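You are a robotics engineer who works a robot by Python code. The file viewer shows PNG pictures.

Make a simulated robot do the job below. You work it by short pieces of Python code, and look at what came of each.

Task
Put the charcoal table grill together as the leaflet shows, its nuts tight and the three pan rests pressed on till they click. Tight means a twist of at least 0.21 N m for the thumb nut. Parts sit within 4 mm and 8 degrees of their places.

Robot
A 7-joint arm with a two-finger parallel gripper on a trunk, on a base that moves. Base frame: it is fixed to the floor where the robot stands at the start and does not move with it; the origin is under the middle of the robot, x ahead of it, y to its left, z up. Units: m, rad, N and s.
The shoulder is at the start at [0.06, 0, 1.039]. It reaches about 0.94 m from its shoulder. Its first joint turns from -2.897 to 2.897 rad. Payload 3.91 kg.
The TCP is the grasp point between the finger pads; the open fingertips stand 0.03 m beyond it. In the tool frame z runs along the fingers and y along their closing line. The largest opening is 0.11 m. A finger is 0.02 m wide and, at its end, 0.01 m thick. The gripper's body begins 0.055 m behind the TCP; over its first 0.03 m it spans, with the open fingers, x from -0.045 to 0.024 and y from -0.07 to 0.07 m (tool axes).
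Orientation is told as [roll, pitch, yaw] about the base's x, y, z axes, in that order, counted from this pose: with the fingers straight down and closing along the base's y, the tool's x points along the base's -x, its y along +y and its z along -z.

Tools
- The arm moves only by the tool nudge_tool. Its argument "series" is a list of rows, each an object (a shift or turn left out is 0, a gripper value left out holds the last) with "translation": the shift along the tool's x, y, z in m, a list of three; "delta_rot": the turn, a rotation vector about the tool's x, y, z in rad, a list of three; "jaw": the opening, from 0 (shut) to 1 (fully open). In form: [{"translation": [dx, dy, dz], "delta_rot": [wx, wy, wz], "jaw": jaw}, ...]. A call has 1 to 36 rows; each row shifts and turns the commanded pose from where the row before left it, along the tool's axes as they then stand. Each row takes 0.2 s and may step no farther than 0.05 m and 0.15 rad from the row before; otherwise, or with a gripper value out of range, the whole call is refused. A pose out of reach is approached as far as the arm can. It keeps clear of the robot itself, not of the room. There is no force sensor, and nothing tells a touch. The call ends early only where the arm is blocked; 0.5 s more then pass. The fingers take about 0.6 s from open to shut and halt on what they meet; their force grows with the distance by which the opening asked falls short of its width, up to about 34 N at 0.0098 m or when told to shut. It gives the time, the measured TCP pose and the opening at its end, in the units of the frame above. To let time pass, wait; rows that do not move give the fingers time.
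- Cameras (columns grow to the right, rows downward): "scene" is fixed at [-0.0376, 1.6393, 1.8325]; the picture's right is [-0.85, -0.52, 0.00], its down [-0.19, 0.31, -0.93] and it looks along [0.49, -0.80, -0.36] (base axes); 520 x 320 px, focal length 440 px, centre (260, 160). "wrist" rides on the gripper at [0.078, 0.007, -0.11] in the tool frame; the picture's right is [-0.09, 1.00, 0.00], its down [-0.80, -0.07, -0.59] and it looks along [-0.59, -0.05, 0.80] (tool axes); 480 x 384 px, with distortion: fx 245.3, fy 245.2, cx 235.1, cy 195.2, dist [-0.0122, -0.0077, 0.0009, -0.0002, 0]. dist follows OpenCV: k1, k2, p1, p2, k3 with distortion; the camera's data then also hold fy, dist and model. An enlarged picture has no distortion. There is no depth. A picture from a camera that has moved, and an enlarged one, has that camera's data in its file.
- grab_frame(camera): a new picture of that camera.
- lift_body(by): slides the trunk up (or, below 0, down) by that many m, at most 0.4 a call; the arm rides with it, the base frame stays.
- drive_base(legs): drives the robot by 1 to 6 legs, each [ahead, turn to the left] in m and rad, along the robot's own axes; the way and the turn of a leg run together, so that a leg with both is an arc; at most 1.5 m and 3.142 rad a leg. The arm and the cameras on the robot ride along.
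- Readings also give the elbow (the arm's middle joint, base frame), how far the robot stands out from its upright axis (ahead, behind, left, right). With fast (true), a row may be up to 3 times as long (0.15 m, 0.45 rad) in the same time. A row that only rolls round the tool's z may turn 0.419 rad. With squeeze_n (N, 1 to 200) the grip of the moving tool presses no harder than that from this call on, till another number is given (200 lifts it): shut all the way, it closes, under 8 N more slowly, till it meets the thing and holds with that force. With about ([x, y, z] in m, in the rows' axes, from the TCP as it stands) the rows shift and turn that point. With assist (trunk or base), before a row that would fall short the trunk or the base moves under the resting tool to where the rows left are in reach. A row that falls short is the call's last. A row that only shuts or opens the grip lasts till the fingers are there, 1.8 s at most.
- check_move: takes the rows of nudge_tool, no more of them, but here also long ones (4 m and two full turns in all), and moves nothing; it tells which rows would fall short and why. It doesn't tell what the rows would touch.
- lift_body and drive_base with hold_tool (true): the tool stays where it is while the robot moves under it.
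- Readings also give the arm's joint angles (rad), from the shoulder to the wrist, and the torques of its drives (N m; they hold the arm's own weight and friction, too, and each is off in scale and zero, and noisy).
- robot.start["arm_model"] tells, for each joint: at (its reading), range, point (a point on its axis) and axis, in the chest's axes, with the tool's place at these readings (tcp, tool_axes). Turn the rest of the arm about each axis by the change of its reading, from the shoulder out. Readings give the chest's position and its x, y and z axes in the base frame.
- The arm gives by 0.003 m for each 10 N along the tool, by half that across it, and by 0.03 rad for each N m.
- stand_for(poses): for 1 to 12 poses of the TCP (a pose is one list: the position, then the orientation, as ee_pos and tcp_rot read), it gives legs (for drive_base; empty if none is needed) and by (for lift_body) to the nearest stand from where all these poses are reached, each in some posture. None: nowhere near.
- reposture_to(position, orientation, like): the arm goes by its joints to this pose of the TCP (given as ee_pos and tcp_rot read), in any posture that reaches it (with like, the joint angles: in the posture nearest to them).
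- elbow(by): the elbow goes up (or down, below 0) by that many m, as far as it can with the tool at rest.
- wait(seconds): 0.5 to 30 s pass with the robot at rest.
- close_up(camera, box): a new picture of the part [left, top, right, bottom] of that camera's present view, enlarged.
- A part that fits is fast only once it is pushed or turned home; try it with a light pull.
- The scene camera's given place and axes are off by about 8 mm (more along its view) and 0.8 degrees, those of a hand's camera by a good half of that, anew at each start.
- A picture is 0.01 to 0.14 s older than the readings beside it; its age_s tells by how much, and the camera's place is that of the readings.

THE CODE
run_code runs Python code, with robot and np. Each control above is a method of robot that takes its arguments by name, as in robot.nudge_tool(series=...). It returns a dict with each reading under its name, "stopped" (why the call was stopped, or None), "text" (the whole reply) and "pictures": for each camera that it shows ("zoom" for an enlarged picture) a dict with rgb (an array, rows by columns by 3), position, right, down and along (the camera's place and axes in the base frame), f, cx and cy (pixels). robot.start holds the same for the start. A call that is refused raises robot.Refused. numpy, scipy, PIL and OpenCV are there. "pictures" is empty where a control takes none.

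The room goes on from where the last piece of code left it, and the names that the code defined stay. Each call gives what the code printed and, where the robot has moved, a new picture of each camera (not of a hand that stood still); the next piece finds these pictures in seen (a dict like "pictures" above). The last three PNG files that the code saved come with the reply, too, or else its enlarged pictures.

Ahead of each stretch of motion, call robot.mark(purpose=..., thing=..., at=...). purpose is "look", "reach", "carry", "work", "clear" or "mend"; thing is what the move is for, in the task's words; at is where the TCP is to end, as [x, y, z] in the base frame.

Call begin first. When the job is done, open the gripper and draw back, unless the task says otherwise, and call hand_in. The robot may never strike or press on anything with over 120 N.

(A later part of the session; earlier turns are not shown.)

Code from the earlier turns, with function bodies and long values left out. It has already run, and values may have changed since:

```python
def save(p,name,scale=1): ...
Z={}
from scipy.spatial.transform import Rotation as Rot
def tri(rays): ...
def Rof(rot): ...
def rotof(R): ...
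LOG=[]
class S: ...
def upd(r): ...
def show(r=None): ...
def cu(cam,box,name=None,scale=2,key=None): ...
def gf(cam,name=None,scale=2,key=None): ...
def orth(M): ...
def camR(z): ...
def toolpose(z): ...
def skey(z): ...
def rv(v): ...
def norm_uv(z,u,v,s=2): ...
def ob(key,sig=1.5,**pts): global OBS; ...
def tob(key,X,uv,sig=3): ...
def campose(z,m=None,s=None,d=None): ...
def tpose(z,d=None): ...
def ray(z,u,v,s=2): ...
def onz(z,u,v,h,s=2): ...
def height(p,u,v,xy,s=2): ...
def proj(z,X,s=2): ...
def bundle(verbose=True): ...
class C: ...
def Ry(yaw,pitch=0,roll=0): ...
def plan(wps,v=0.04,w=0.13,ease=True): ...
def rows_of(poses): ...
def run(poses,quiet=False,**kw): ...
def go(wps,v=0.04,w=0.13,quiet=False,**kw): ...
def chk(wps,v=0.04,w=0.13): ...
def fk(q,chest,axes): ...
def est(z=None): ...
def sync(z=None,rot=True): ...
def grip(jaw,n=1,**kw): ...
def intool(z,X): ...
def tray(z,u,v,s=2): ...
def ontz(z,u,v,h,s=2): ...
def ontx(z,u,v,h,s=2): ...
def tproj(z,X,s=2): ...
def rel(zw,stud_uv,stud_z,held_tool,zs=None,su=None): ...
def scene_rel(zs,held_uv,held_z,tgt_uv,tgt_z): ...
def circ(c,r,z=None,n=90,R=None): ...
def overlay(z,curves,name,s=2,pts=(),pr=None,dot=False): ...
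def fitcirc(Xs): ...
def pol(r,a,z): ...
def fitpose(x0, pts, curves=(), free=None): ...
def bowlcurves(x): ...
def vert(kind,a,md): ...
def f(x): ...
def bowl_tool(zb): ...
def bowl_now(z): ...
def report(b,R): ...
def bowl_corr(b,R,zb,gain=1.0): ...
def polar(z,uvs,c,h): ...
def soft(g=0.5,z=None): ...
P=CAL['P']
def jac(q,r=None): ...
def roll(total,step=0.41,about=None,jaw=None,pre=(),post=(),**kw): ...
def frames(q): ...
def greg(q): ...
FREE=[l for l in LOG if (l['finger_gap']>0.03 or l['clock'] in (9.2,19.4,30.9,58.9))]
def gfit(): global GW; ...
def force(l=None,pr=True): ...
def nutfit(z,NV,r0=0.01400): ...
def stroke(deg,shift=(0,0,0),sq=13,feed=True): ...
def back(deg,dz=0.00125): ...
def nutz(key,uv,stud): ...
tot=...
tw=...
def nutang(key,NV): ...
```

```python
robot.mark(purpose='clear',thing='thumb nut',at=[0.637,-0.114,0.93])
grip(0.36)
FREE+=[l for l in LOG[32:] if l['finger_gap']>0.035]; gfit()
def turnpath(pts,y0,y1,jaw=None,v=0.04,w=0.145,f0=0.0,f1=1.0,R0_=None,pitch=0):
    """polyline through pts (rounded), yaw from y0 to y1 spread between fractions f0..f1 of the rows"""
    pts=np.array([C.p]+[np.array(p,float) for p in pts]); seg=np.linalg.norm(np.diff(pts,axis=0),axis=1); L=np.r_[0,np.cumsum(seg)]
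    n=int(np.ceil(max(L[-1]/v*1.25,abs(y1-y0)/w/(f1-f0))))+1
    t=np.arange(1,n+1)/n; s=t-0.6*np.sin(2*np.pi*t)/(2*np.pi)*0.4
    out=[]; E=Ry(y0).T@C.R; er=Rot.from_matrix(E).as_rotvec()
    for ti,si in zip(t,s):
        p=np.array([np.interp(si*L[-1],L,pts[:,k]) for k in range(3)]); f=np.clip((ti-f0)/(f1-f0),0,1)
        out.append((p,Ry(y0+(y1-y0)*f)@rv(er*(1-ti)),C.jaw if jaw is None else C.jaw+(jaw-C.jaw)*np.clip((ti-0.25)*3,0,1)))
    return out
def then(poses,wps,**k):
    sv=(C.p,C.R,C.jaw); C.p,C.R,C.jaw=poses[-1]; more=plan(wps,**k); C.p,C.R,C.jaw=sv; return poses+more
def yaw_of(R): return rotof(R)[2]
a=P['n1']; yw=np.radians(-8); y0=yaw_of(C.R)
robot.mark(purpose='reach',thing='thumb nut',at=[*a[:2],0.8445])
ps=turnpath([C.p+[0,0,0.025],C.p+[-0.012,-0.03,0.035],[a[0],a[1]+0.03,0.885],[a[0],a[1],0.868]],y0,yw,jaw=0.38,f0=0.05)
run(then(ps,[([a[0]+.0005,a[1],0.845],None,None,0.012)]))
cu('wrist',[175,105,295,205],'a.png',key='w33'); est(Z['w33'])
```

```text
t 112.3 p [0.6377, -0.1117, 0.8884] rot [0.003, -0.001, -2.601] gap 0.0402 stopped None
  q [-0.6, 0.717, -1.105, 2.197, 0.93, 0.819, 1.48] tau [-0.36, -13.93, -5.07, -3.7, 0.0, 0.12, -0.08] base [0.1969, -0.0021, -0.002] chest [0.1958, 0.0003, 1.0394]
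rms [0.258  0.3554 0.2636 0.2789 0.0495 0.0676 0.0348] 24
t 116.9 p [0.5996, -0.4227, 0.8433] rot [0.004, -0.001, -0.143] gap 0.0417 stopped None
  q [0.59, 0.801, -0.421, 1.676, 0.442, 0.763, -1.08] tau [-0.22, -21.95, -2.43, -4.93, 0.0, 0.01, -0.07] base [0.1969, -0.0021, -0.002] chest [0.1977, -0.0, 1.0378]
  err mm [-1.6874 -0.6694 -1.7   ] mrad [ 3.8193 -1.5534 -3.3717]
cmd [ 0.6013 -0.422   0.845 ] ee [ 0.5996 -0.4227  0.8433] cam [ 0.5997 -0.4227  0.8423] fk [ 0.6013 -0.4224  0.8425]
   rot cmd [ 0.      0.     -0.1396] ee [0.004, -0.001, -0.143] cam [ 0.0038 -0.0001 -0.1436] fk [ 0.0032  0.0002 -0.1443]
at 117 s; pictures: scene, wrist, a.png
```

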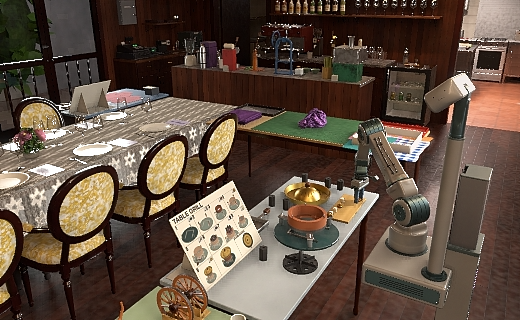

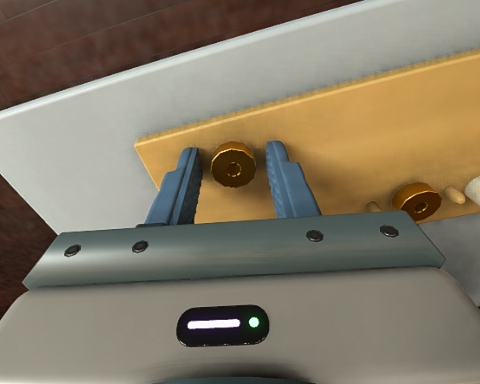

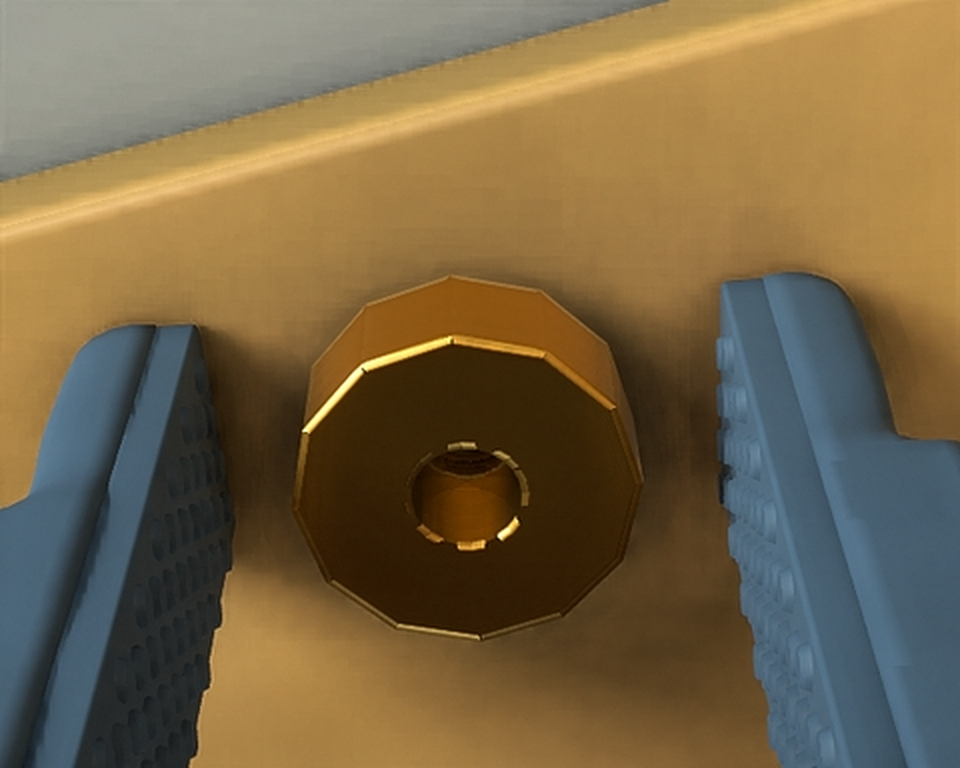

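```python
c=nutfit(Z['w33'],[(452,337),(545,352),(616,406),(643,483),(624,559),(564,618),(481,640),(396,628),(329,584),(294,511),(302,432),(362,367)]); print(c)
go([(C.p+C.R@np.array([c[0]*0.9,0,0])+[0,0,0.001],None,None)],quiet=True)
grip(0.0,squeeze_n=20)
cu('wrist',[175,105,295,205],'c.png',key='w34')
s=P['s3t']; yw=2.95
robot.mark(purpose='carry',thing='thumb nut',at=[*s[:2],0.894])
ps=turnpath([C.p+[0,0,0.035],[0.595,-0.30,0.935],[0.595,-0.05,0.965],[0.60,0.07,0.965],[s[0],s[1],0.95],[s[0],s[1],0.933]],np.radians(-8),yw,f0=0.08,f1=0.95)
run(ps)
cu('wrist',[205,105,265,153],'a.png',key='w35'); est(Z['w35']); cu('scene',[298,215,322,240],'b.png',key='s35'); cu('wrist',[175,105,295,205],'c.png',key='w35n')
print(proj(Z['w35'],P['s3t']),intool(Z['w35'],P['s3t']))
```

```text
[-0.0015 -0.      0.0188]
t 118.6 p [0.6016, -0.4234, 0.8444] rot [0.002, -0.001, -0.143] gap 0.0261 stopped None
  q [0.588, 0.801, -0.422, 1.67, 0.44, 0.768, -1.075] tau [-0.33, -21.83, -2.61, -5.7, -0.04, 0.05, -0.13] base [0.1969, -0.0021, -0.002] chest [0.1977, -0.0001, 1.0378]
t 124.3 p [0.6313, 0.1125, 0.9321] rot [-0.002, 0.001, 2.954] gap 0.0261 stopped None
  q [-0.049, 0.307, 0.276, 2.185, -0.133, 0.663, -2.539] tau [0.1, -14.16, 1.28, -4.99, 0.03, -0.03, -0.16] base [0.1969, -0.0021, -0.002] chest [0.196, -0.0007, 1.0385]
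  err mm [-1.4346  1.7325 -0.9   ] mrad [ 1.7757 -1.359   4.001 ]
cmd [0.6327 0.1108 0.933 ] ee [0.6313 0.1125 0.9321] cam [0.6315 0.1114 0.9332] fk [0.6317 0.1114 0.9325]
   rot cmd [0.   0.   2.95] ee [-0.002, 0.001, 2.954] cam [0.0007 0.0015 2.9513] fk [-0.0015  0.0013  2.9547]
[473.1477 503.4999] [0.0015 0.001  0.0621]
at 124 s; pictures: scene, wrist, a.png, b.png, c.png
```

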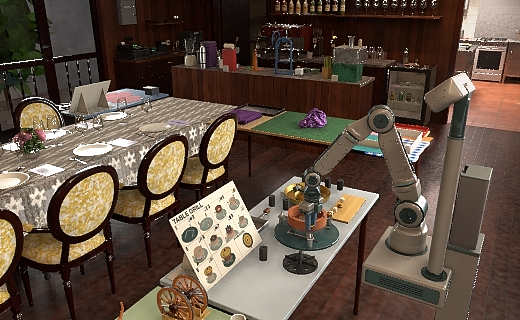

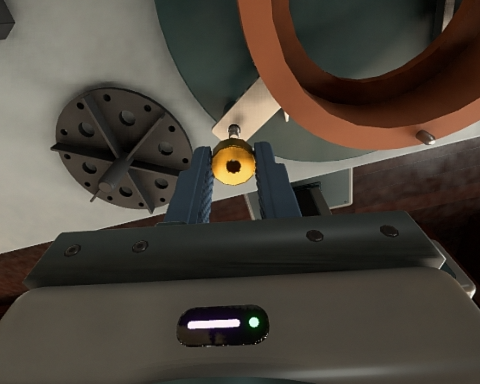

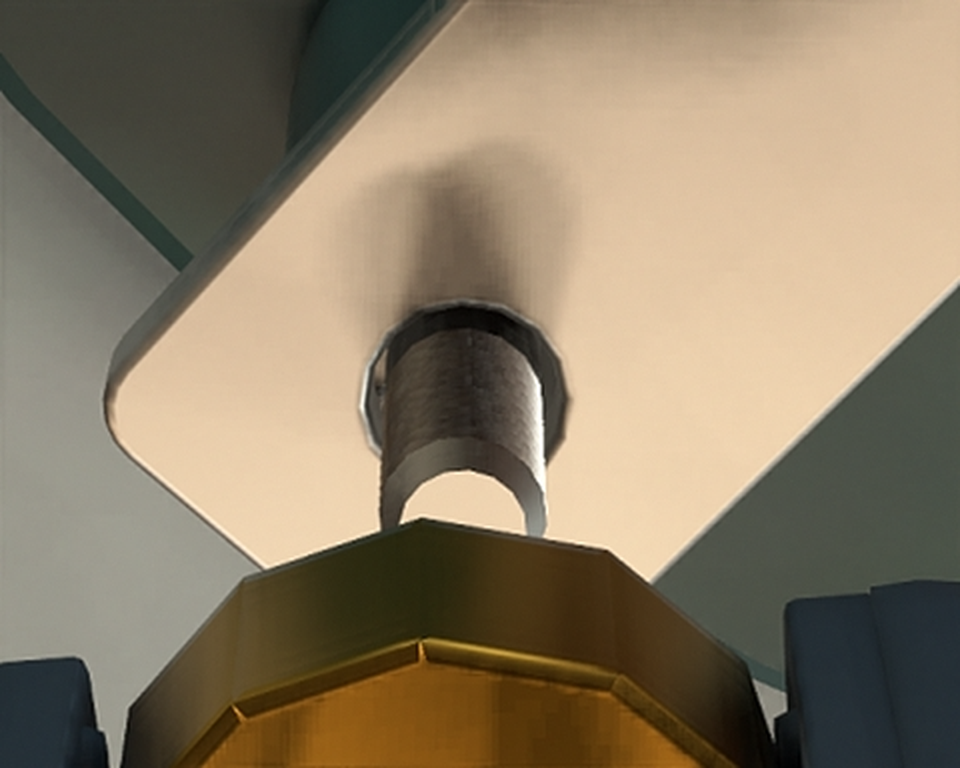

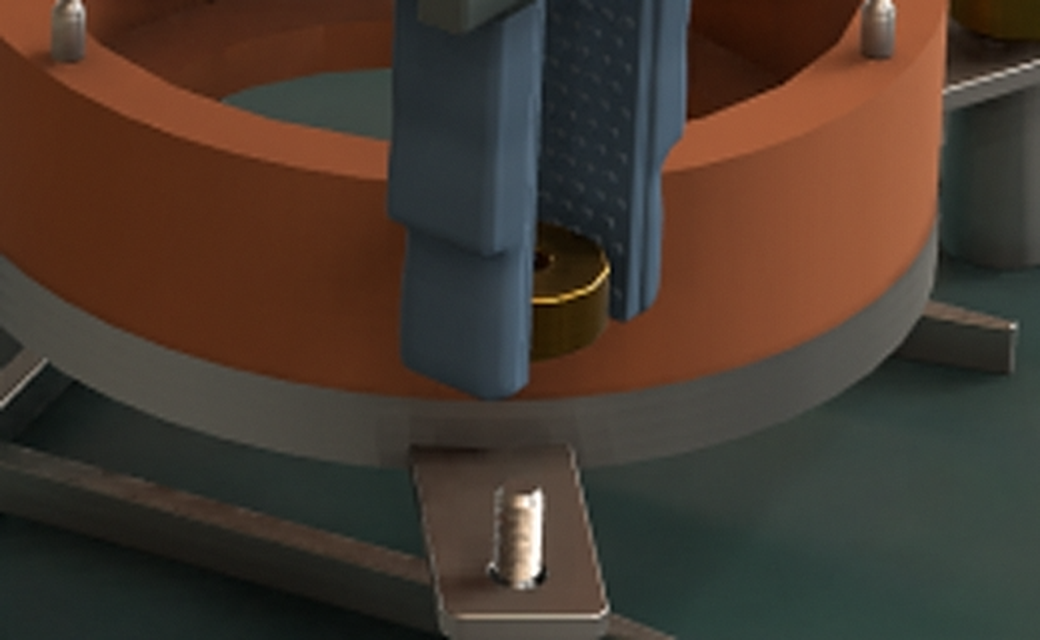

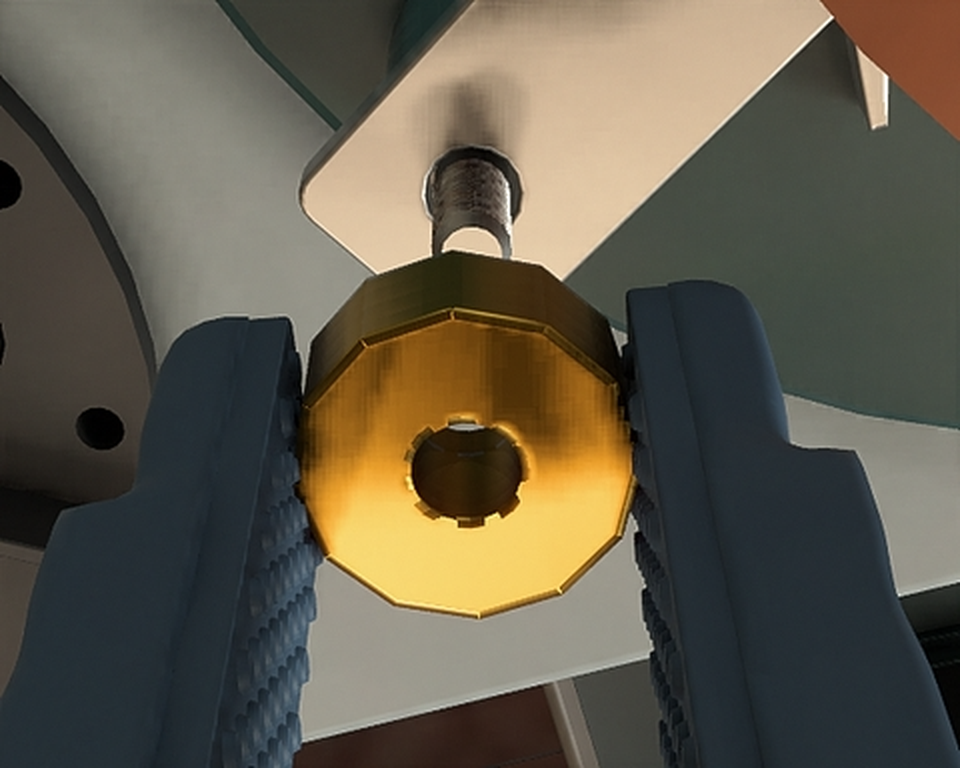

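```python
c=nutfit(Z['w35n'],[(454,308),(541,322),(614,382),(622,535),(563,595),(479,619),(392,606),(327,558),(305,407),(363,341)]); print(c)
d=rel(Z['w35'],(462,528),P['s3t'][2],[c[0],c[1],0.036])
p,R=tpose(Z['w35']); 
z=Z['s35']; X=onz(z,610,270,p[2]-c[2]); o=campose(z)[0]; al=(X-o)[:2]/np.linalg.norm((X-o)[:2]); n=np.array([al[1],-al[0]])
S_=onz(z,519,491,P['s3t'][2]); print('scene offset along n',((S_-X)[:2]@n+0.0138)*1000,'wrist',d@n*1000,n)
```

```text
[0.0002 0.0001 0.0196]
wrist says move [ 0.0895 -0.2919]
scene offset along n 0.4567049394168174 wrist 0.03345047544660315 [-0.9182 -0.3961]
at 124 s; pictures: none, as the robot has not moved
```

```python
q=C.p+[-0.0001,-0.0003,0]; Ra=C.R.copy()
go([([q[0],q[1],0.909],None,None,0.012),([q[0],q[1],0.902],Ra@rv([0,0,-0.15]),None,0.0025)]); F,_=force()
if F[2]>-6:
    go([([q[0],q[1],0.893],Ra@rv([0,0,-0.3]),None,0.003)]); force()
cu('wrist',[175,105,295,205],'a.png',key='w36'); cu('scene',[298,220,322,240],'b.png',key='s36')
```

```text
t 126.1 p [0.6335, 0.1115, 0.9006] rot [0.0, -0.002, 3.097] gap 0.0252 stopped None
  q [-0.033, 0.38, 0.295, 2.206, -0.195, 0.583, -2.628] tau [-0.62, -14.25, 1.9, -6.29, -0.15, -0.46, -0.09] base [0.1969, -0.0021, -0.002] chest [0.196, -0.0006, 1.0384]
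  err mm [ 0.8654  1.0325 -1.4   ] mrad [ 0.0862  1.9981 -3.    ]
  force by hand ~ [ 2.6  1.4 -0.4] j7 twist 0.01 res [-0.37  0.08  0.23 -1.49 -0.14 -0.42  0.01]
t 127.3 p [0.6317, 0.1104, 0.8928] rot [-0.003, -0.004, -3.036] gap 0.0256 stopped None
  q [-0.003, 0.401, 0.328, 2.21, -0.232, 0.565, -2.744] tau [1.07, -14.11, 0.83, -6.4, -0.59, -0.78, -0.14] base [0.1969, -0.0021, -0.002] chest [0.1965, -0.0008, 1.0407]
  err mm [-0.9346 -0.0675 -0.2   ] mrad [ 2.5557  4.2975 -2.8207]
  force by hand ~ [ 5.3 -1.7 -2.7] j7 twist -0.04 res [ 1.32  0.35 -1.02 -1.74 -0.59 -0.73 -0.04]
at 127 s; pictures: scene, wrist, a.png, b.png
```

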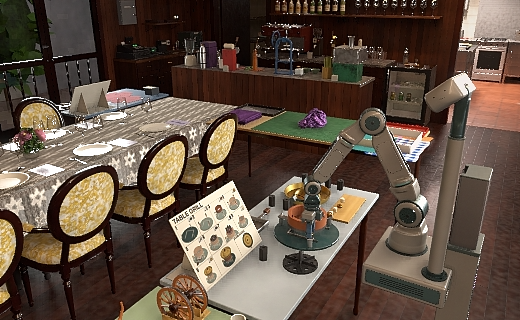

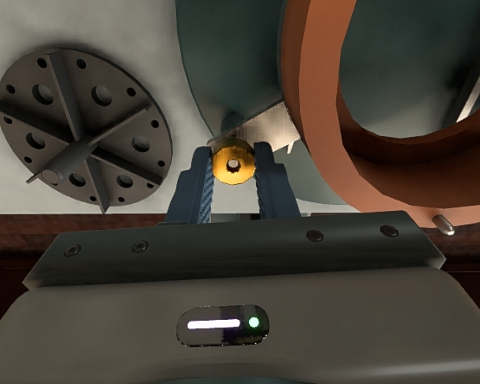

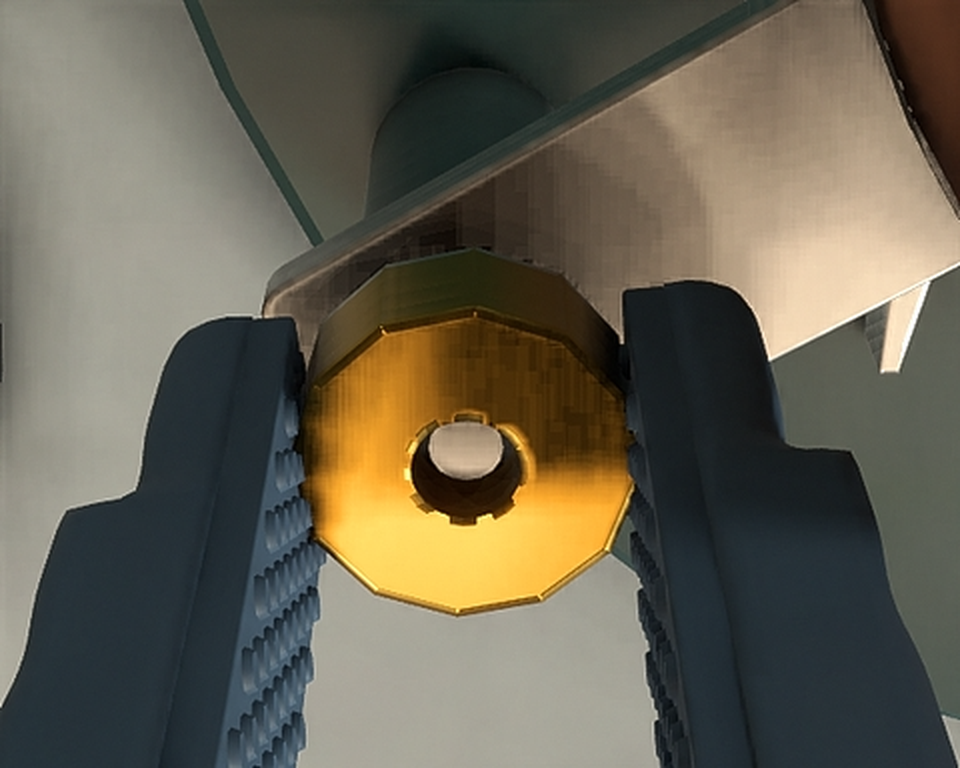

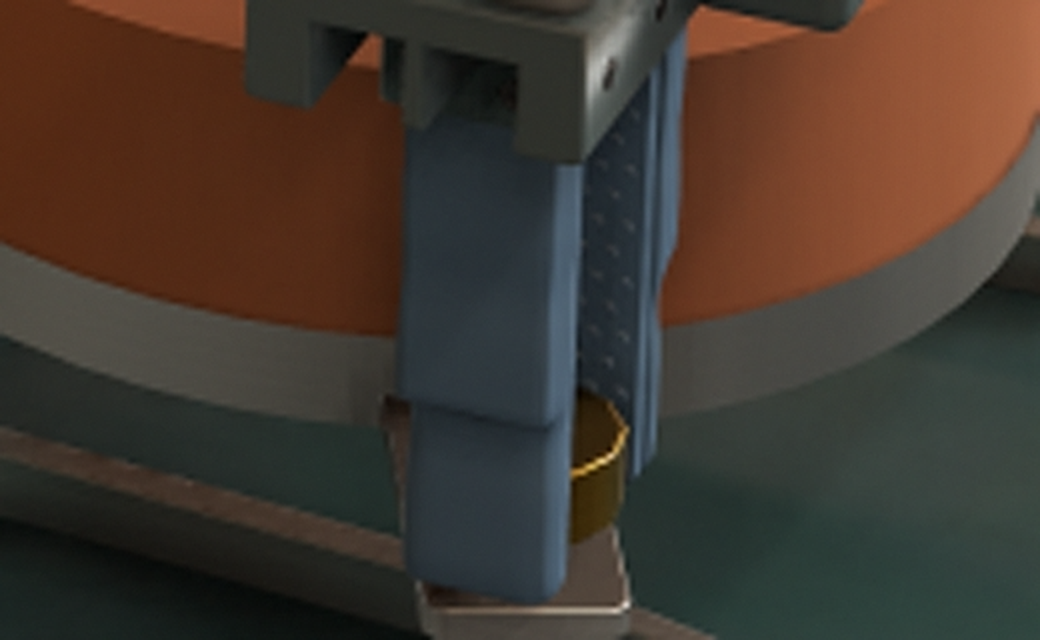

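```python
robot.mark(purpose='work',thing='thumb nut',at=[*P['s3t'][:2],0.888])
print(robot.check_move(series=[{'delta_rot':[0,0,np.radians(390)/17]}]*17)['text'])
roll(np.radians(380),pre=[{'translation':[0.0003,0,0.001]}]); force()
cu('wrist',[175,105,295,205],'c.png',key='w37')
back(380,dz=0.0012); force()
cu('wrist',[175,105,295,205],'a.png',key='w38'); cu('scene',[298,220,322,240],'b.png',key='s38')
```

```text
every row is in reach
t 131.4 p [0.6313, 0.1121, 0.8905] rot [-0.001, -0.005, 2.904] gap 0.0256 stopped None
  q [-1.255, 0.81, -1.237, 2.21, 1.03, 0.93, 2.74] tau [0.4, -13.32, -6.63, -4.41, 0.21, -0.82, -0.08] base [0.1969, -0.0021, -0.002] chest [0.1967, -0.0008, 1.0404]
  err mm [-1.6329  1.6001 -1.5   ] mrad [2.1558 4.6209 3.0633]
  force by hand ~ [ 3.7 -1.1 -1.7] j7 twist 0.02 res [ 0.65  0.9  -0.89 -0.94  0.19 -0.77  0.02]
t 135.7 p [0.6319, 0.1115, 0.891] rot [0.003, -0.001, -3.033] gap 0.0384 stopped None
  q [-0.007, 0.407, 0.33, 2.21, -0.25, 0.559, -2.73] tau [-0.77, -14.82, 1.33, -4.29, 0.01, -0.08, -0.08] base [0.1969, -0.0021, -0.002] chest [0.1955, 0.0008, 1.0382]
  err mm [-1.0329  1.0001  0.2   ] mrad [-3.0906  0.6693  0.1868]
  force by hand ~ [-0.6  0.3  0.2] j7 twist 0.02 res [-0.52 -0.3  -0.54  0.33  0.01 -0.03  0.02]
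at 136 s; pictures: scene, wrist, c.png, a.png, b.png
```

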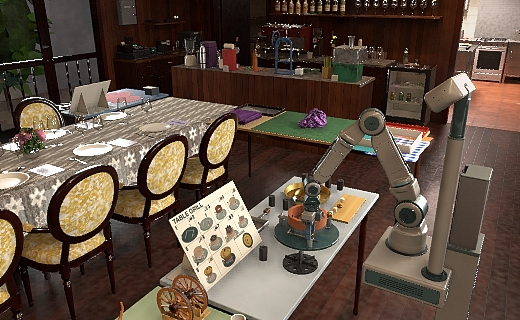

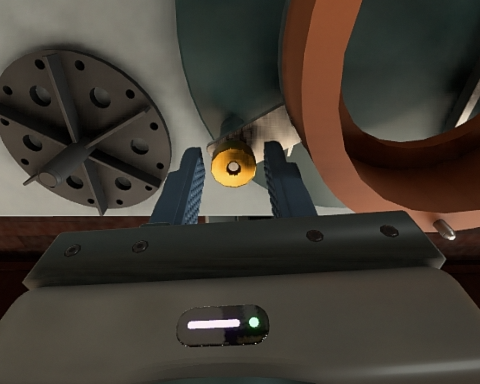

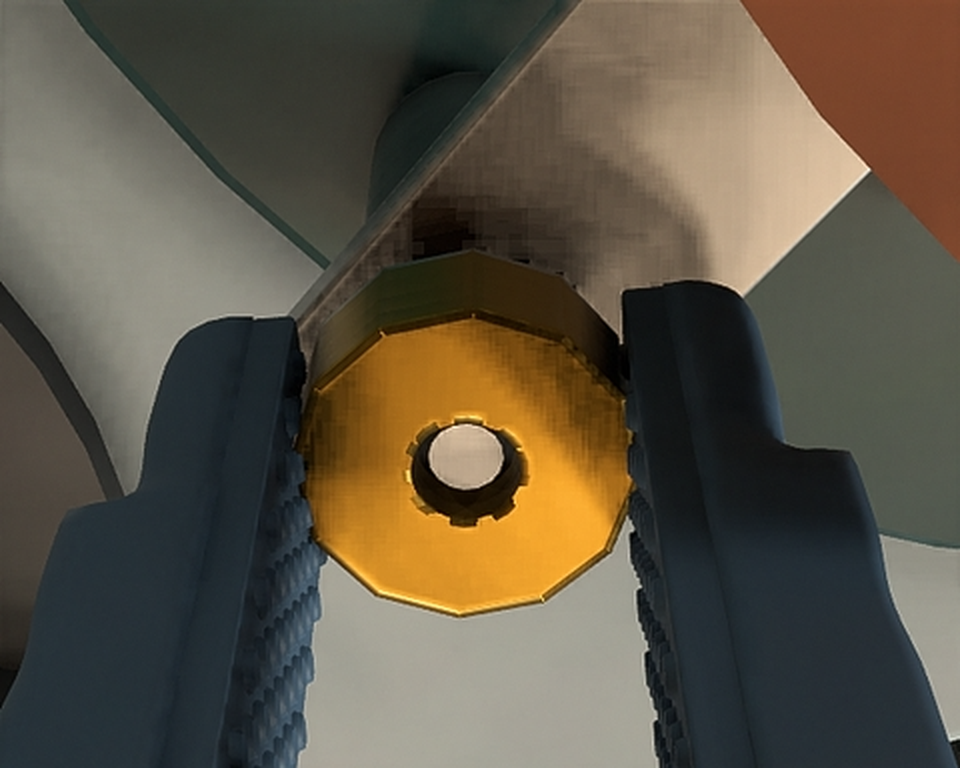

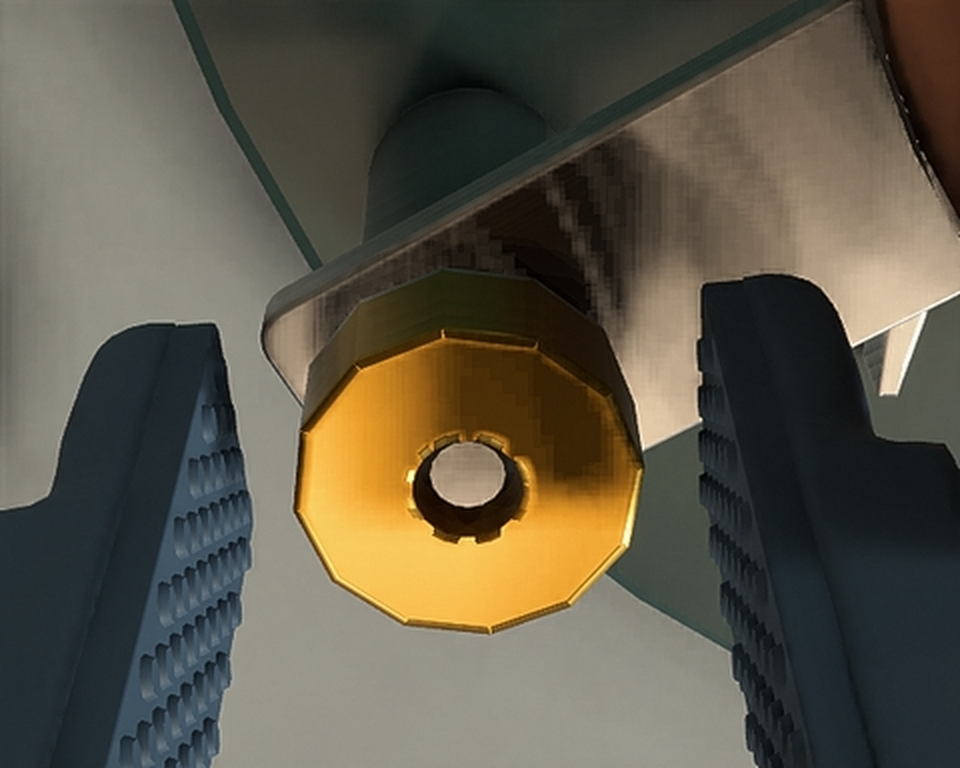

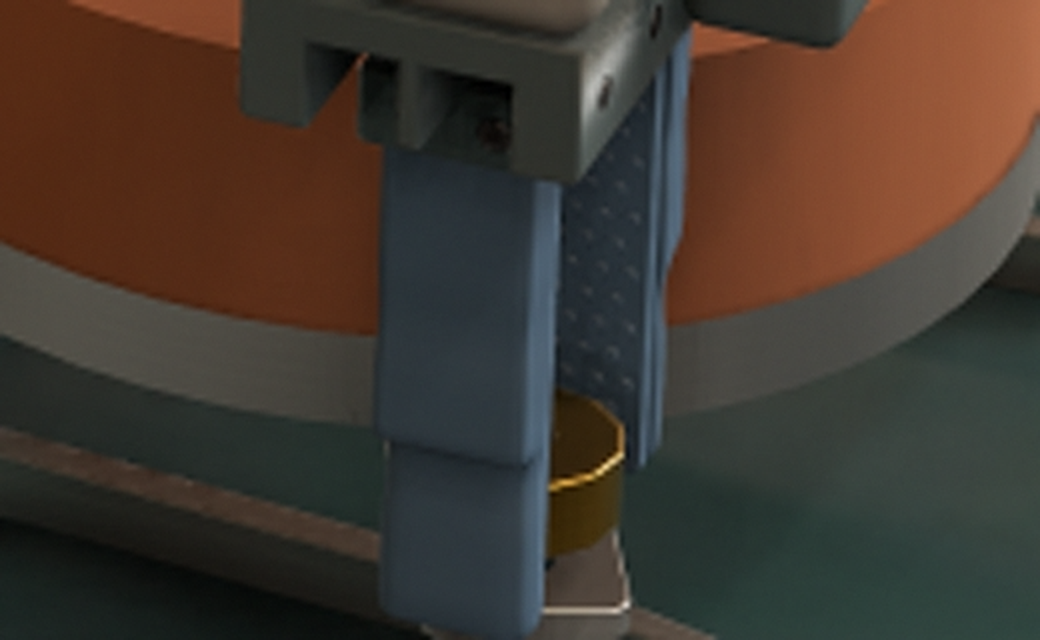

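```python
c=nutfit(Z['w38'],[(444,330),(538,341),(612,392),(644,468),(629,547),(571,608),(492,633),(405,625),(333,582),(294,511),(301,432),(357,367)]); print(c)
F,tw=stroke(380,(c[0]*0.8,c[1]*.5,0.0)); back(380,0.0012)
F,tw=stroke(380); back(380,0.0012)
cu('wrist',[175,105,295,205],'a.png',key='w39'); cu('scene',[298,220,322,240],'b.png',key='s39')
```

```text
[-0.001   0.0001  0.0188]
t 140.5 p [0.6335, 0.1118, 0.8909] rot [-0.004, 0.003, 2.901] gap 0.0254 stopped None
  q [-1.251, 0.808, -1.232, 2.211, 1.037, 0.92, 2.738] tau [-0.21, -13.7, -5.69, -2.19, -0.62, 0.52, -0.04] base [0.197, -0.0021, -0.002] chest [0.196, 0.0008, 1.0378]
  err mm [1.3537 1.4333 0.1   ] mrad [ 3.1698 -3.8668  0.0719]
  force by hand ~ [-3.6 -1.2  1. ] j7 twist 0.06 res [ 0.04  0.52  0.03  1.27 -0.64  0.57  0.06]
t 144.9 p [0.6305, 0.1096, 0.8889] rot [0.001, 0.003, -3.03] gap 0.0375 stopped None
  q [-0.007, 0.408, 0.325, 2.217, -0.248, 0.548, -2.737] tau [-0.68, -14.99, 1.47, -4.54, 0.03, -0.03, -0.06] base [0.1969, -0.0021, -0.002] chest [0.1956, 0.0007, 1.0377]
  err mm [-1.6463 -0.7667 -0.7   ] mrad [-0.6646 -3.0916  3.1838]
t 149.6 p [0.6325, 0.1104, 0.8881] rot [-0.004, 0.002, 2.897] gap 0.0257 stopped None
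  q [-1.255, 0.824, -1.241, 2.215, 1.058, 0.929, 2.724] tau [-0.37, -13.81, -6.81, -2.26, -0.55, 0.33, -0.06] base [0.1969, -0.0021, -0.002] chest [0.1959, 0.0008, 1.0383]
  err mm [ 0.3537  0.0333 -1.5   ] mrad [ 3.4023 -2.9024 -3.9301]
  force by hand ~ [-3.5 -1.4  3.3] j7 twist 0.04 res [-0.12  0.48 -0.99  1.11 -0.57  0.38  0.04]
t 154.0 p [0.6308, 0.111, 0.8875] rot [0.006, 0.0, -3.028] gap 0.0376 stopped None
  q [-0.01, 0.414, 0.328, 2.215, -0.26, 0.55, -2.723] tau [-0.82, -14.86, 1.39, -4.22, 0.02, -0.04, -0.04] base [0.1969, -0.0021, -0.002] chest [0.1957, 0.0008, 1.0382]
  err mm [-1.3463  0.6333 -0.9   ] mrad [-5.9631 -0.6646  5.1853]
at 154 s; pictures: scene, wrist, a.png, b.png
```

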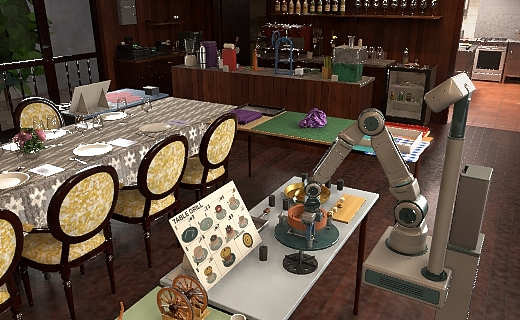

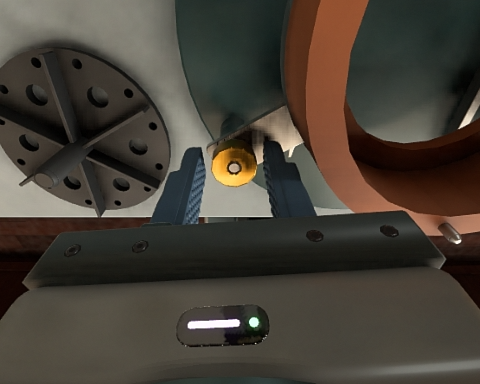

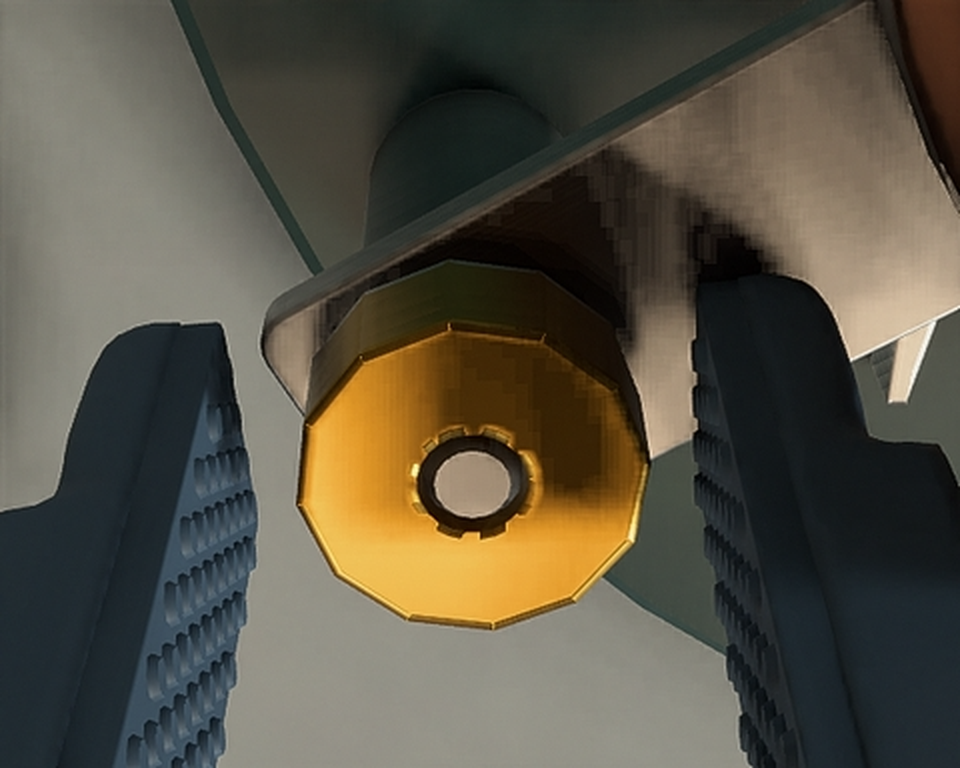

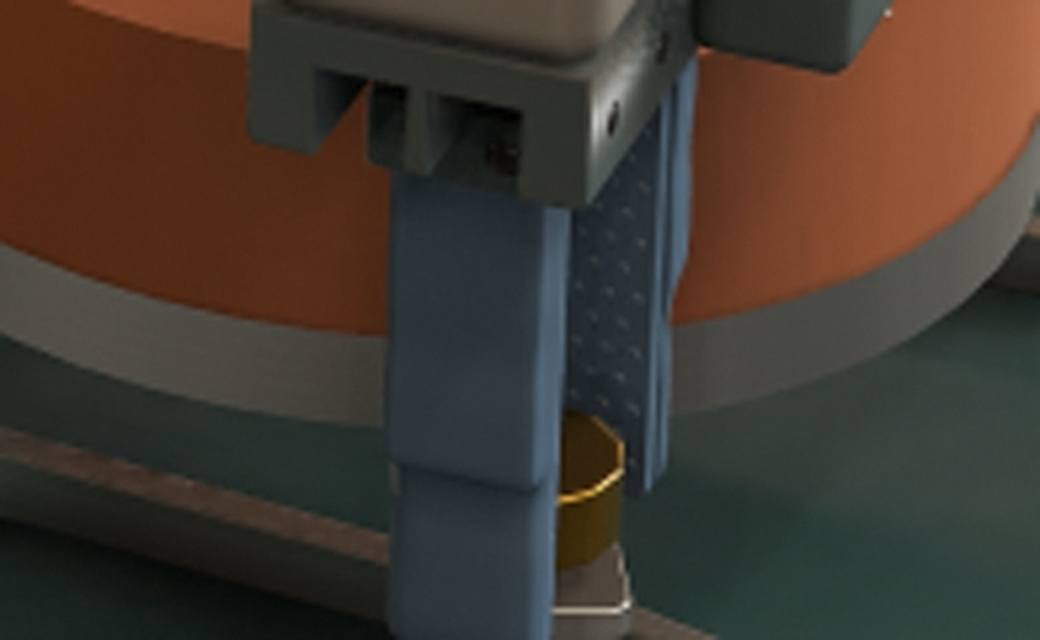

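```python
F,tw=stroke(315,(-0.0003,0.0002,0.0003),sq=24); tot=315
while tw<0.3 and tot<385:
    st=10 if tw<0.12 else 4
    roll(np.radians(st)); F,tw=force(); tot+=st
print('total',tot)
cu('wrist',[175,105,295,205],'a.png',key='w40'); cu('scene',[298,220,322,240],'b.png',key='s40')
```

```text
t 158.0 p [0.6318, 0.112, 0.8872] rot [0.002, 0.011, -2.251] gap 0.0251 stopped None
  q [-1.127, 0.644, -1.028, 2.217, 0.867, 0.75, 1.747] tau [1.32, -12.96, -5.88, -0.81, -0.83, 0.17, -0.04] base [0.197, -0.0021, -0.002] chest [0.196, 0.0011, 1.0382]
  err mm [-0.0697  1.8646 -0.9   ] mrad [ 7.3076 -8.4616 -3.2238]
  force by hand ~ [-4.6 -5.9  1.1] j7 twist 0.06 res [ 1.57  0.96 -1.74  3.11 -0.87  0.18  0.06]
t 158.7 p [0.6319, 0.1119, 0.8872] rot [0.0, 0.009, -2.429] gap 0.0251 stopped None
  q [-1.161, 0.681, -1.077, 2.218, 0.915, 0.782, 1.887] tau [-0.06, -14.03, -5.64, -1.45, -0.86, 0.67, -0.09] base [0.197, -0.0021, -0.002] chest [0.1974, -0.0009, 1.0391]
  err mm [ 0.0303  1.7646 -0.9   ] mrad [ 5.9069 -6.7903 -6.6799]
  force by hand ~ [-6.2 -3.   4.8] j7 twist 0.01 res [ 0.19 -0.06 -1.13  2.35 -0.9   0.69  0.01]
t 159.2 p [0.632, 0.1118, 0.8872] rot [0.001, 0.011, -2.6] gap 0.0251 stopped None
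  q [-1.182, 0.705, -1.108, 2.218, 0.942, 0.805, 2.033] tau [0.13, -14.3, -5.86, -1.13, -0.87, 0.87, -0.13] base [0.197, -0.0021, -0.002] chest [0.1974, -0.0009, 1.0391]
  err mm [ 0.1303  1.6646 -0.9   ] mrad [ 4.8293 -9.9337 -3.1525]
  force by hand ~ [-7.1 -3.3  5.7] j7 twist -0.03 res [ 0.38 -0.29 -1.11  2.6  -0.91  0.89 -0.03]
t 159.7 p [0.632, 0.1117, 0.8872] rot [0.0, 0.008, -2.773] gap 0.0251 stopped None
  q [-1.201, 0.731, -1.14, 2.218, 0.97, 0.829, 2.185] tau [-0.04, -14.43, -5.48, -1.7, -0.87, 0.91, -0.08] base [0.197, -0.0021, -0.002] chest [0.1974, -0.001, 1.0391]
  err mm [ 0.1303  1.5646 -0.9   ] mrad [ 2.8884 -7.4604 -1.6141]
  force by hand ~ [-6.3 -2.2  4.9] j7 twist 0.02 res [ 0.21 -0.38 -0.48  1.95 -0.9   0.94  0.02]
t 160.2 p [0.6321, 0.1115, 0.8872] rot [0.001, 0.007, -2.944] gap 0.0251 stopped None
  q [-1.218, 0.757, -1.168, 2.218, 0.997, 0.853, 2.335] tau [-0.22, -14.39, -6.19, -0.88, -0.77, 0.63, -0.08] base [0.197, -0.0021, -0.002] chest [0.1974, -0.0009, 1.0391]
  err mm [ 0.2303  1.3646 -0.9   ] mrad [ 0.3869 -7.0605  1.9153]
  force by hand ~ [-6.8 -2.6  4.8] j7 twist 0.02 res [ 0.03 -0.27 -0.96  2.69 -0.8   0.67  0.02]
t 160.7 p [0.6337, 0.1104, 0.8861] rot [0.001, 0.009, -3.119] gap 0.0251 stopped None
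  q [-1.236, 0.785, -1.197, 2.217, 1.021, 0.878, 2.491] tau [-1.11, -14.42, -5.85, -1.26, -0.63, 1.2, 0.0] base [0.197, -0.0021, -0.002] chest [0.1975, -0.0012, 1.0391]
  err mm [ 1.8303  0.2646 -2.    ] mrad [-0.803  -9.0197  1.4473]
  force by hand ~ [-7.6 -0.4  5.5] j7 twist 0.1 res [-0.86 -0.22 -0.37  2.22 -0.66  1.24  0.1 ]
t 161.2 p [0.6336, 0.1103, 0.8861] rot [0.001, 0.008, 2.991] gap 0.0252 stopped None
  q [-1.255, 0.82, -1.234, 2.215, 1.049, 0.916, 2.642] tau [-1.06, -15.11, -5.84, -1.16, -0.62, 1.15, 0.01] base [0.197, -0.0021, -0.002] chest [0.1968, -0.0002, 1.0388]
  err mm [ 1.7303  0.1646 -2.    ] mrad [-2.1997 -7.7564  2.7954]
  force by hand ~ [-7.6 -0.1  5.4] j7 twist 0.11 res [-0.81 -0.81 -0.06  2.22 -0.64  1.2   0.11]
t 161.8 p [0.6333, 0.1102, 0.8862] rot [0.003, 0.007, 2.817] gap 0.0252 stopped None
  q [-1.267, 0.846, -1.257, 2.215, 1.072, 0.939, 2.798] tau [-0.65, -14.61, -5.98, -1.98, -0.24, 0.82, 0.14] base [0.1969, -0.0021, -0.002] chest [0.1963, -0.0005, 1.0389]
  err mm [ 1.4303  0.0646 -1.9   ] mrad [-5.0852 -5.6692  3.3218]
  force by hand ~ [-4.4  0.   2.8] j7 twist 0.24 res [-0.4  -0.23  0.    1.3  -0.26  0.87  0.24]
total 385
at 162 s; pictures: scene, wrist, a.png, b.png
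```

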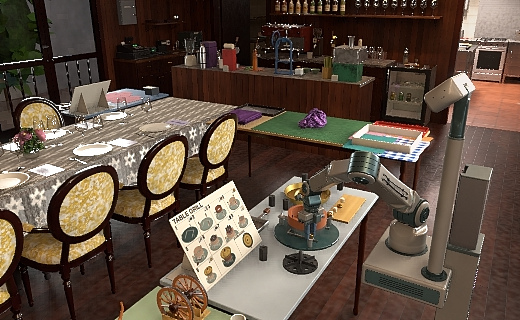

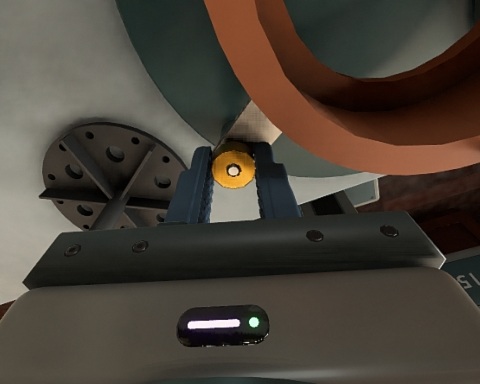

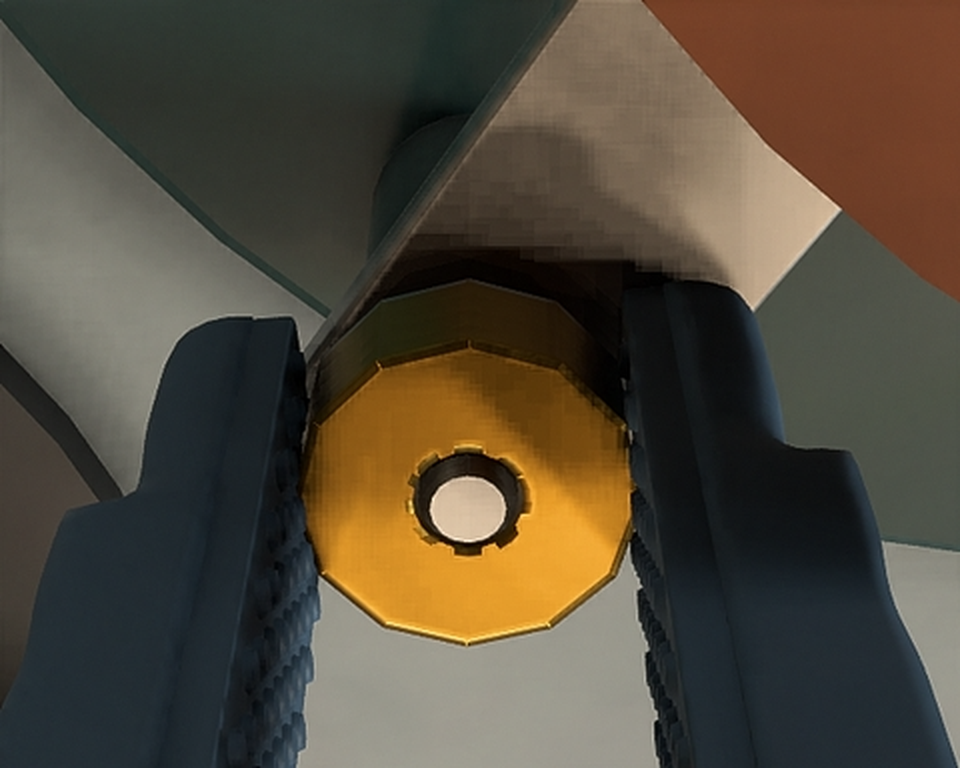

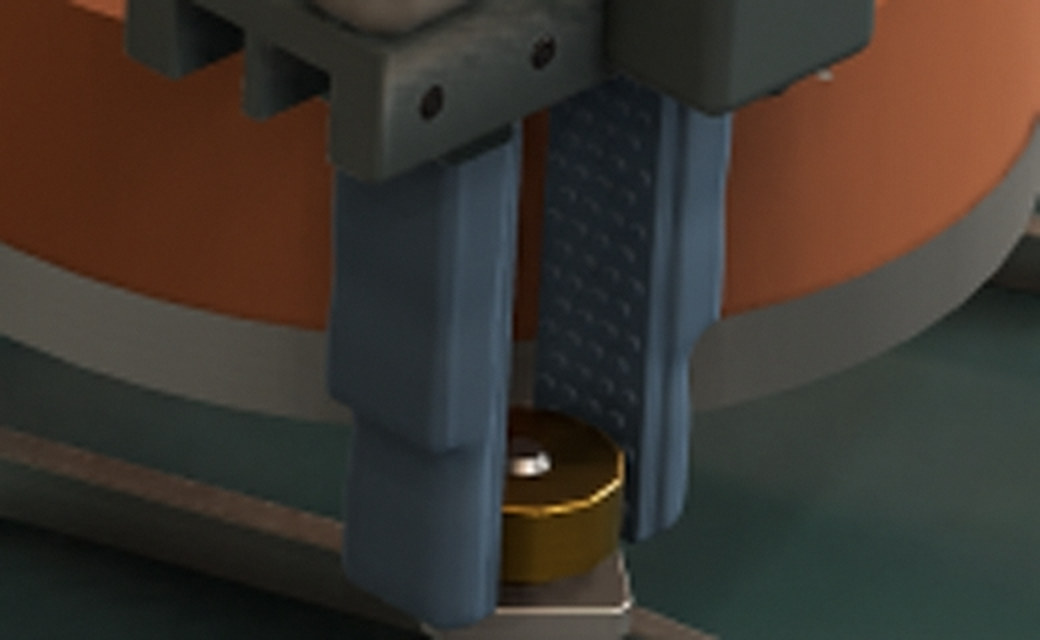

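```python
t=robot.check_move(series=[{'delta_rot':[0,0,np.radians(6)]}]*3)['text']; print(t)
for i in range(3):
    t=robot.check_move(series=[{'delta_rot':[0,0,np.radians(6)]}])['text']
    if 'every row' not in t: print(t); break
    roll(np.radians(6)); F,tw=force()
    if tw>0.35: break
cu('wrist',[175,105,295,205],'a.png',key='w41')
```

```text
every row is in reach
t 162.4 p [0.6315, 0.1113, 0.8874] rot [-0.003, 0.006, 2.716] gap 0.026 stopped None
  q [-1.272, 0.859, -1.269, 2.218, 1.087, 0.955, 2.887] tau [0.35, -14.06, -6.37, -2.14, -0.42, 0.43, 0.16] base [0.1969, -0.0021, -0.002] chest [0.1961, 0.0002, 1.0379]
  err mm [-0.3697  1.1646 -0.7   ] mrad [ 0.2316 -6.7042  7.061 ]
  force by hand ~ [-2.7 -1.8  1.2] j7 twist 0.26 res [ 0.6   0.34 -0.3   1.08 -0.44  0.48  0.26]
t 163.1 p [0.6307, 0.1119, 0.8872] rot [-0.004, 0.004, 2.609] gap 0.0266 stopped None
  q [-1.279, 0.873, -1.283, 2.218, 1.098, 0.97, 2.985] tau [0.83, -13.67, -7.53, -1.76, -0.51, -0.31, 0.21] base [0.1969, -0.0021, -0.002] chest [0.1959, 0.0005, 1.038]
  err mm [-1.1697  1.7646 -0.9   ] mrad [ 1.4018 -5.4804  4.7798]
  force by hand ~ [-1.6 -3.7  1.2] j7 twist 0.31 res [ 1.08  0.76 -1.35  1.41 -0.52 -0.26  0.31]
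t 163.9 p [0.631, 0.1119, 0.8877] rot [-0.004, -0.002, 2.504] gap 0.0268 stopped None
  q [-1.319, 1.033, -1.401, 2.215, 1.211, 1.138, 3.005] tau [0.63, -15.2, -7.99, -1.05, -0.38, -0.41, -0.03] base [0.197, -0.0021, -0.002] chest [0.1968, -0.0, 1.0406]
  err mm [-0.8697  1.7646 -0.4   ] mrad [ 4.4029 -0.7839  4.4876]
  force by hand ~ [-1.6 -3.1  1.2] j7 twist 0.07 res [ 0.88 -0.13 -0.79  1.52 -0.39 -0.36  0.07]
at 164 s; pictures: scene, wrist, a.png
```

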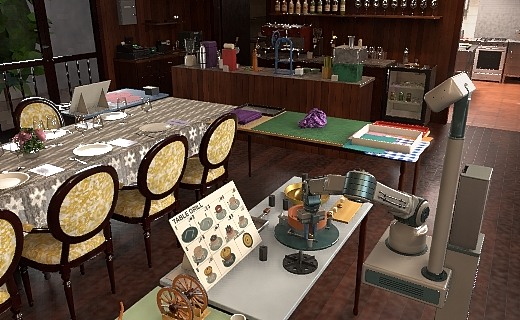

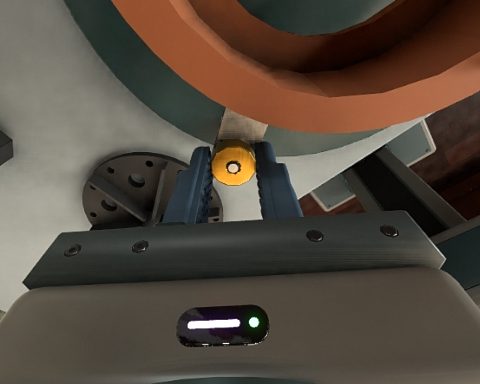

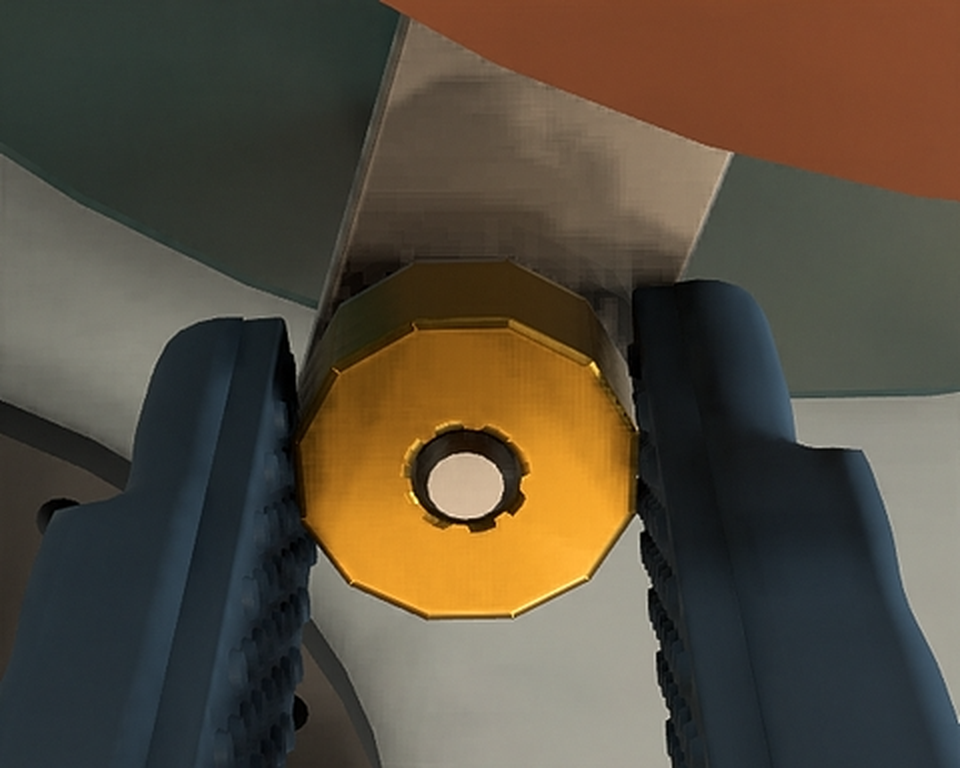

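```python
back(18+72,dz=0.0003); F,tw0=force()
cu('wrist',[175,105,295,205],'a.png',key='w42')
grip(0.0,squeeze_n=200); force()
for i in range(4):
    roll(np.radians(5)); F,tw=force()
    if tw>0.40 or S.gap>0.0258: break
cu('wrist',[175,105,295,205],'b.png',key='w43')
```

```text
t 165.8 p [0.6308, 0.1101, 0.8871] rot [0.001, 0.0, -2.213] gap 0.038 stopped None
  q [-1.243, 0.796, -1.21, 2.218, 1.025, 0.897, 1.58] tau [-0.28, -13.98, -5.88, -3.45, 0.06, 0.14, -0.09] base [0.197, -0.0021, -0.002] chest [0.1958, -0.0001, 1.039]
  err mm [-1.0697 -0.0354 -0.7   ] mrad [-0.5989 -0.8008 -0.1194]
  force by hand ~ [-0.3 -0.1  0.7] j7 twist 0.01 res [-0.03  0.26 -0.33 -0.02  0.02  0.14  0.01]
t 166.4 p [0.6304, 0.1107, 0.8868] rot [0.003, 0.0, -2.211] gap 0.027 stopped None
  q [-1.241, 0.796, -1.208, 2.217, 1.025, 0.895, 1.578] tau [-0.93, -14.56, -4.92, -3.05, -0.09, 0.73, 0.01] base [0.197, -0.0021, -0.002] chest [0.1959, 0.0, 1.039]
  force by hand ~ [-2.7  1.3  1.5] j7 twist 0.11 res [-0.68 -0.3   0.63  0.38 -0.13  0.73  0.11]
t 167.0 p [0.6299, 0.1103, 0.8868] rot [0.003, 0.0, -2.288] gap 0.027 stopped None
  q [-1.246, 0.806, -1.22, 2.22, 1.037, 0.904, 1.646] tau [-0.91, -13.54, -5.49, -2.68, 0.11, 0.42, 0.11] base [0.1969, -0.0021, -0.002] chest [0.1958, 0.0001, 1.0391]
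  err mm [-1.9697  0.1646 -1.    ] mrad [-1.9855 -2.2489 12.147 ]
  force by hand ~ [-1.8  0.7 -0.2] j7 twist 0.21 res [-0.66  0.72  0.14  0.71  0.07  0.43  0.21]
at 167 s; pictures: scene, wrist, a.png, b.png
```

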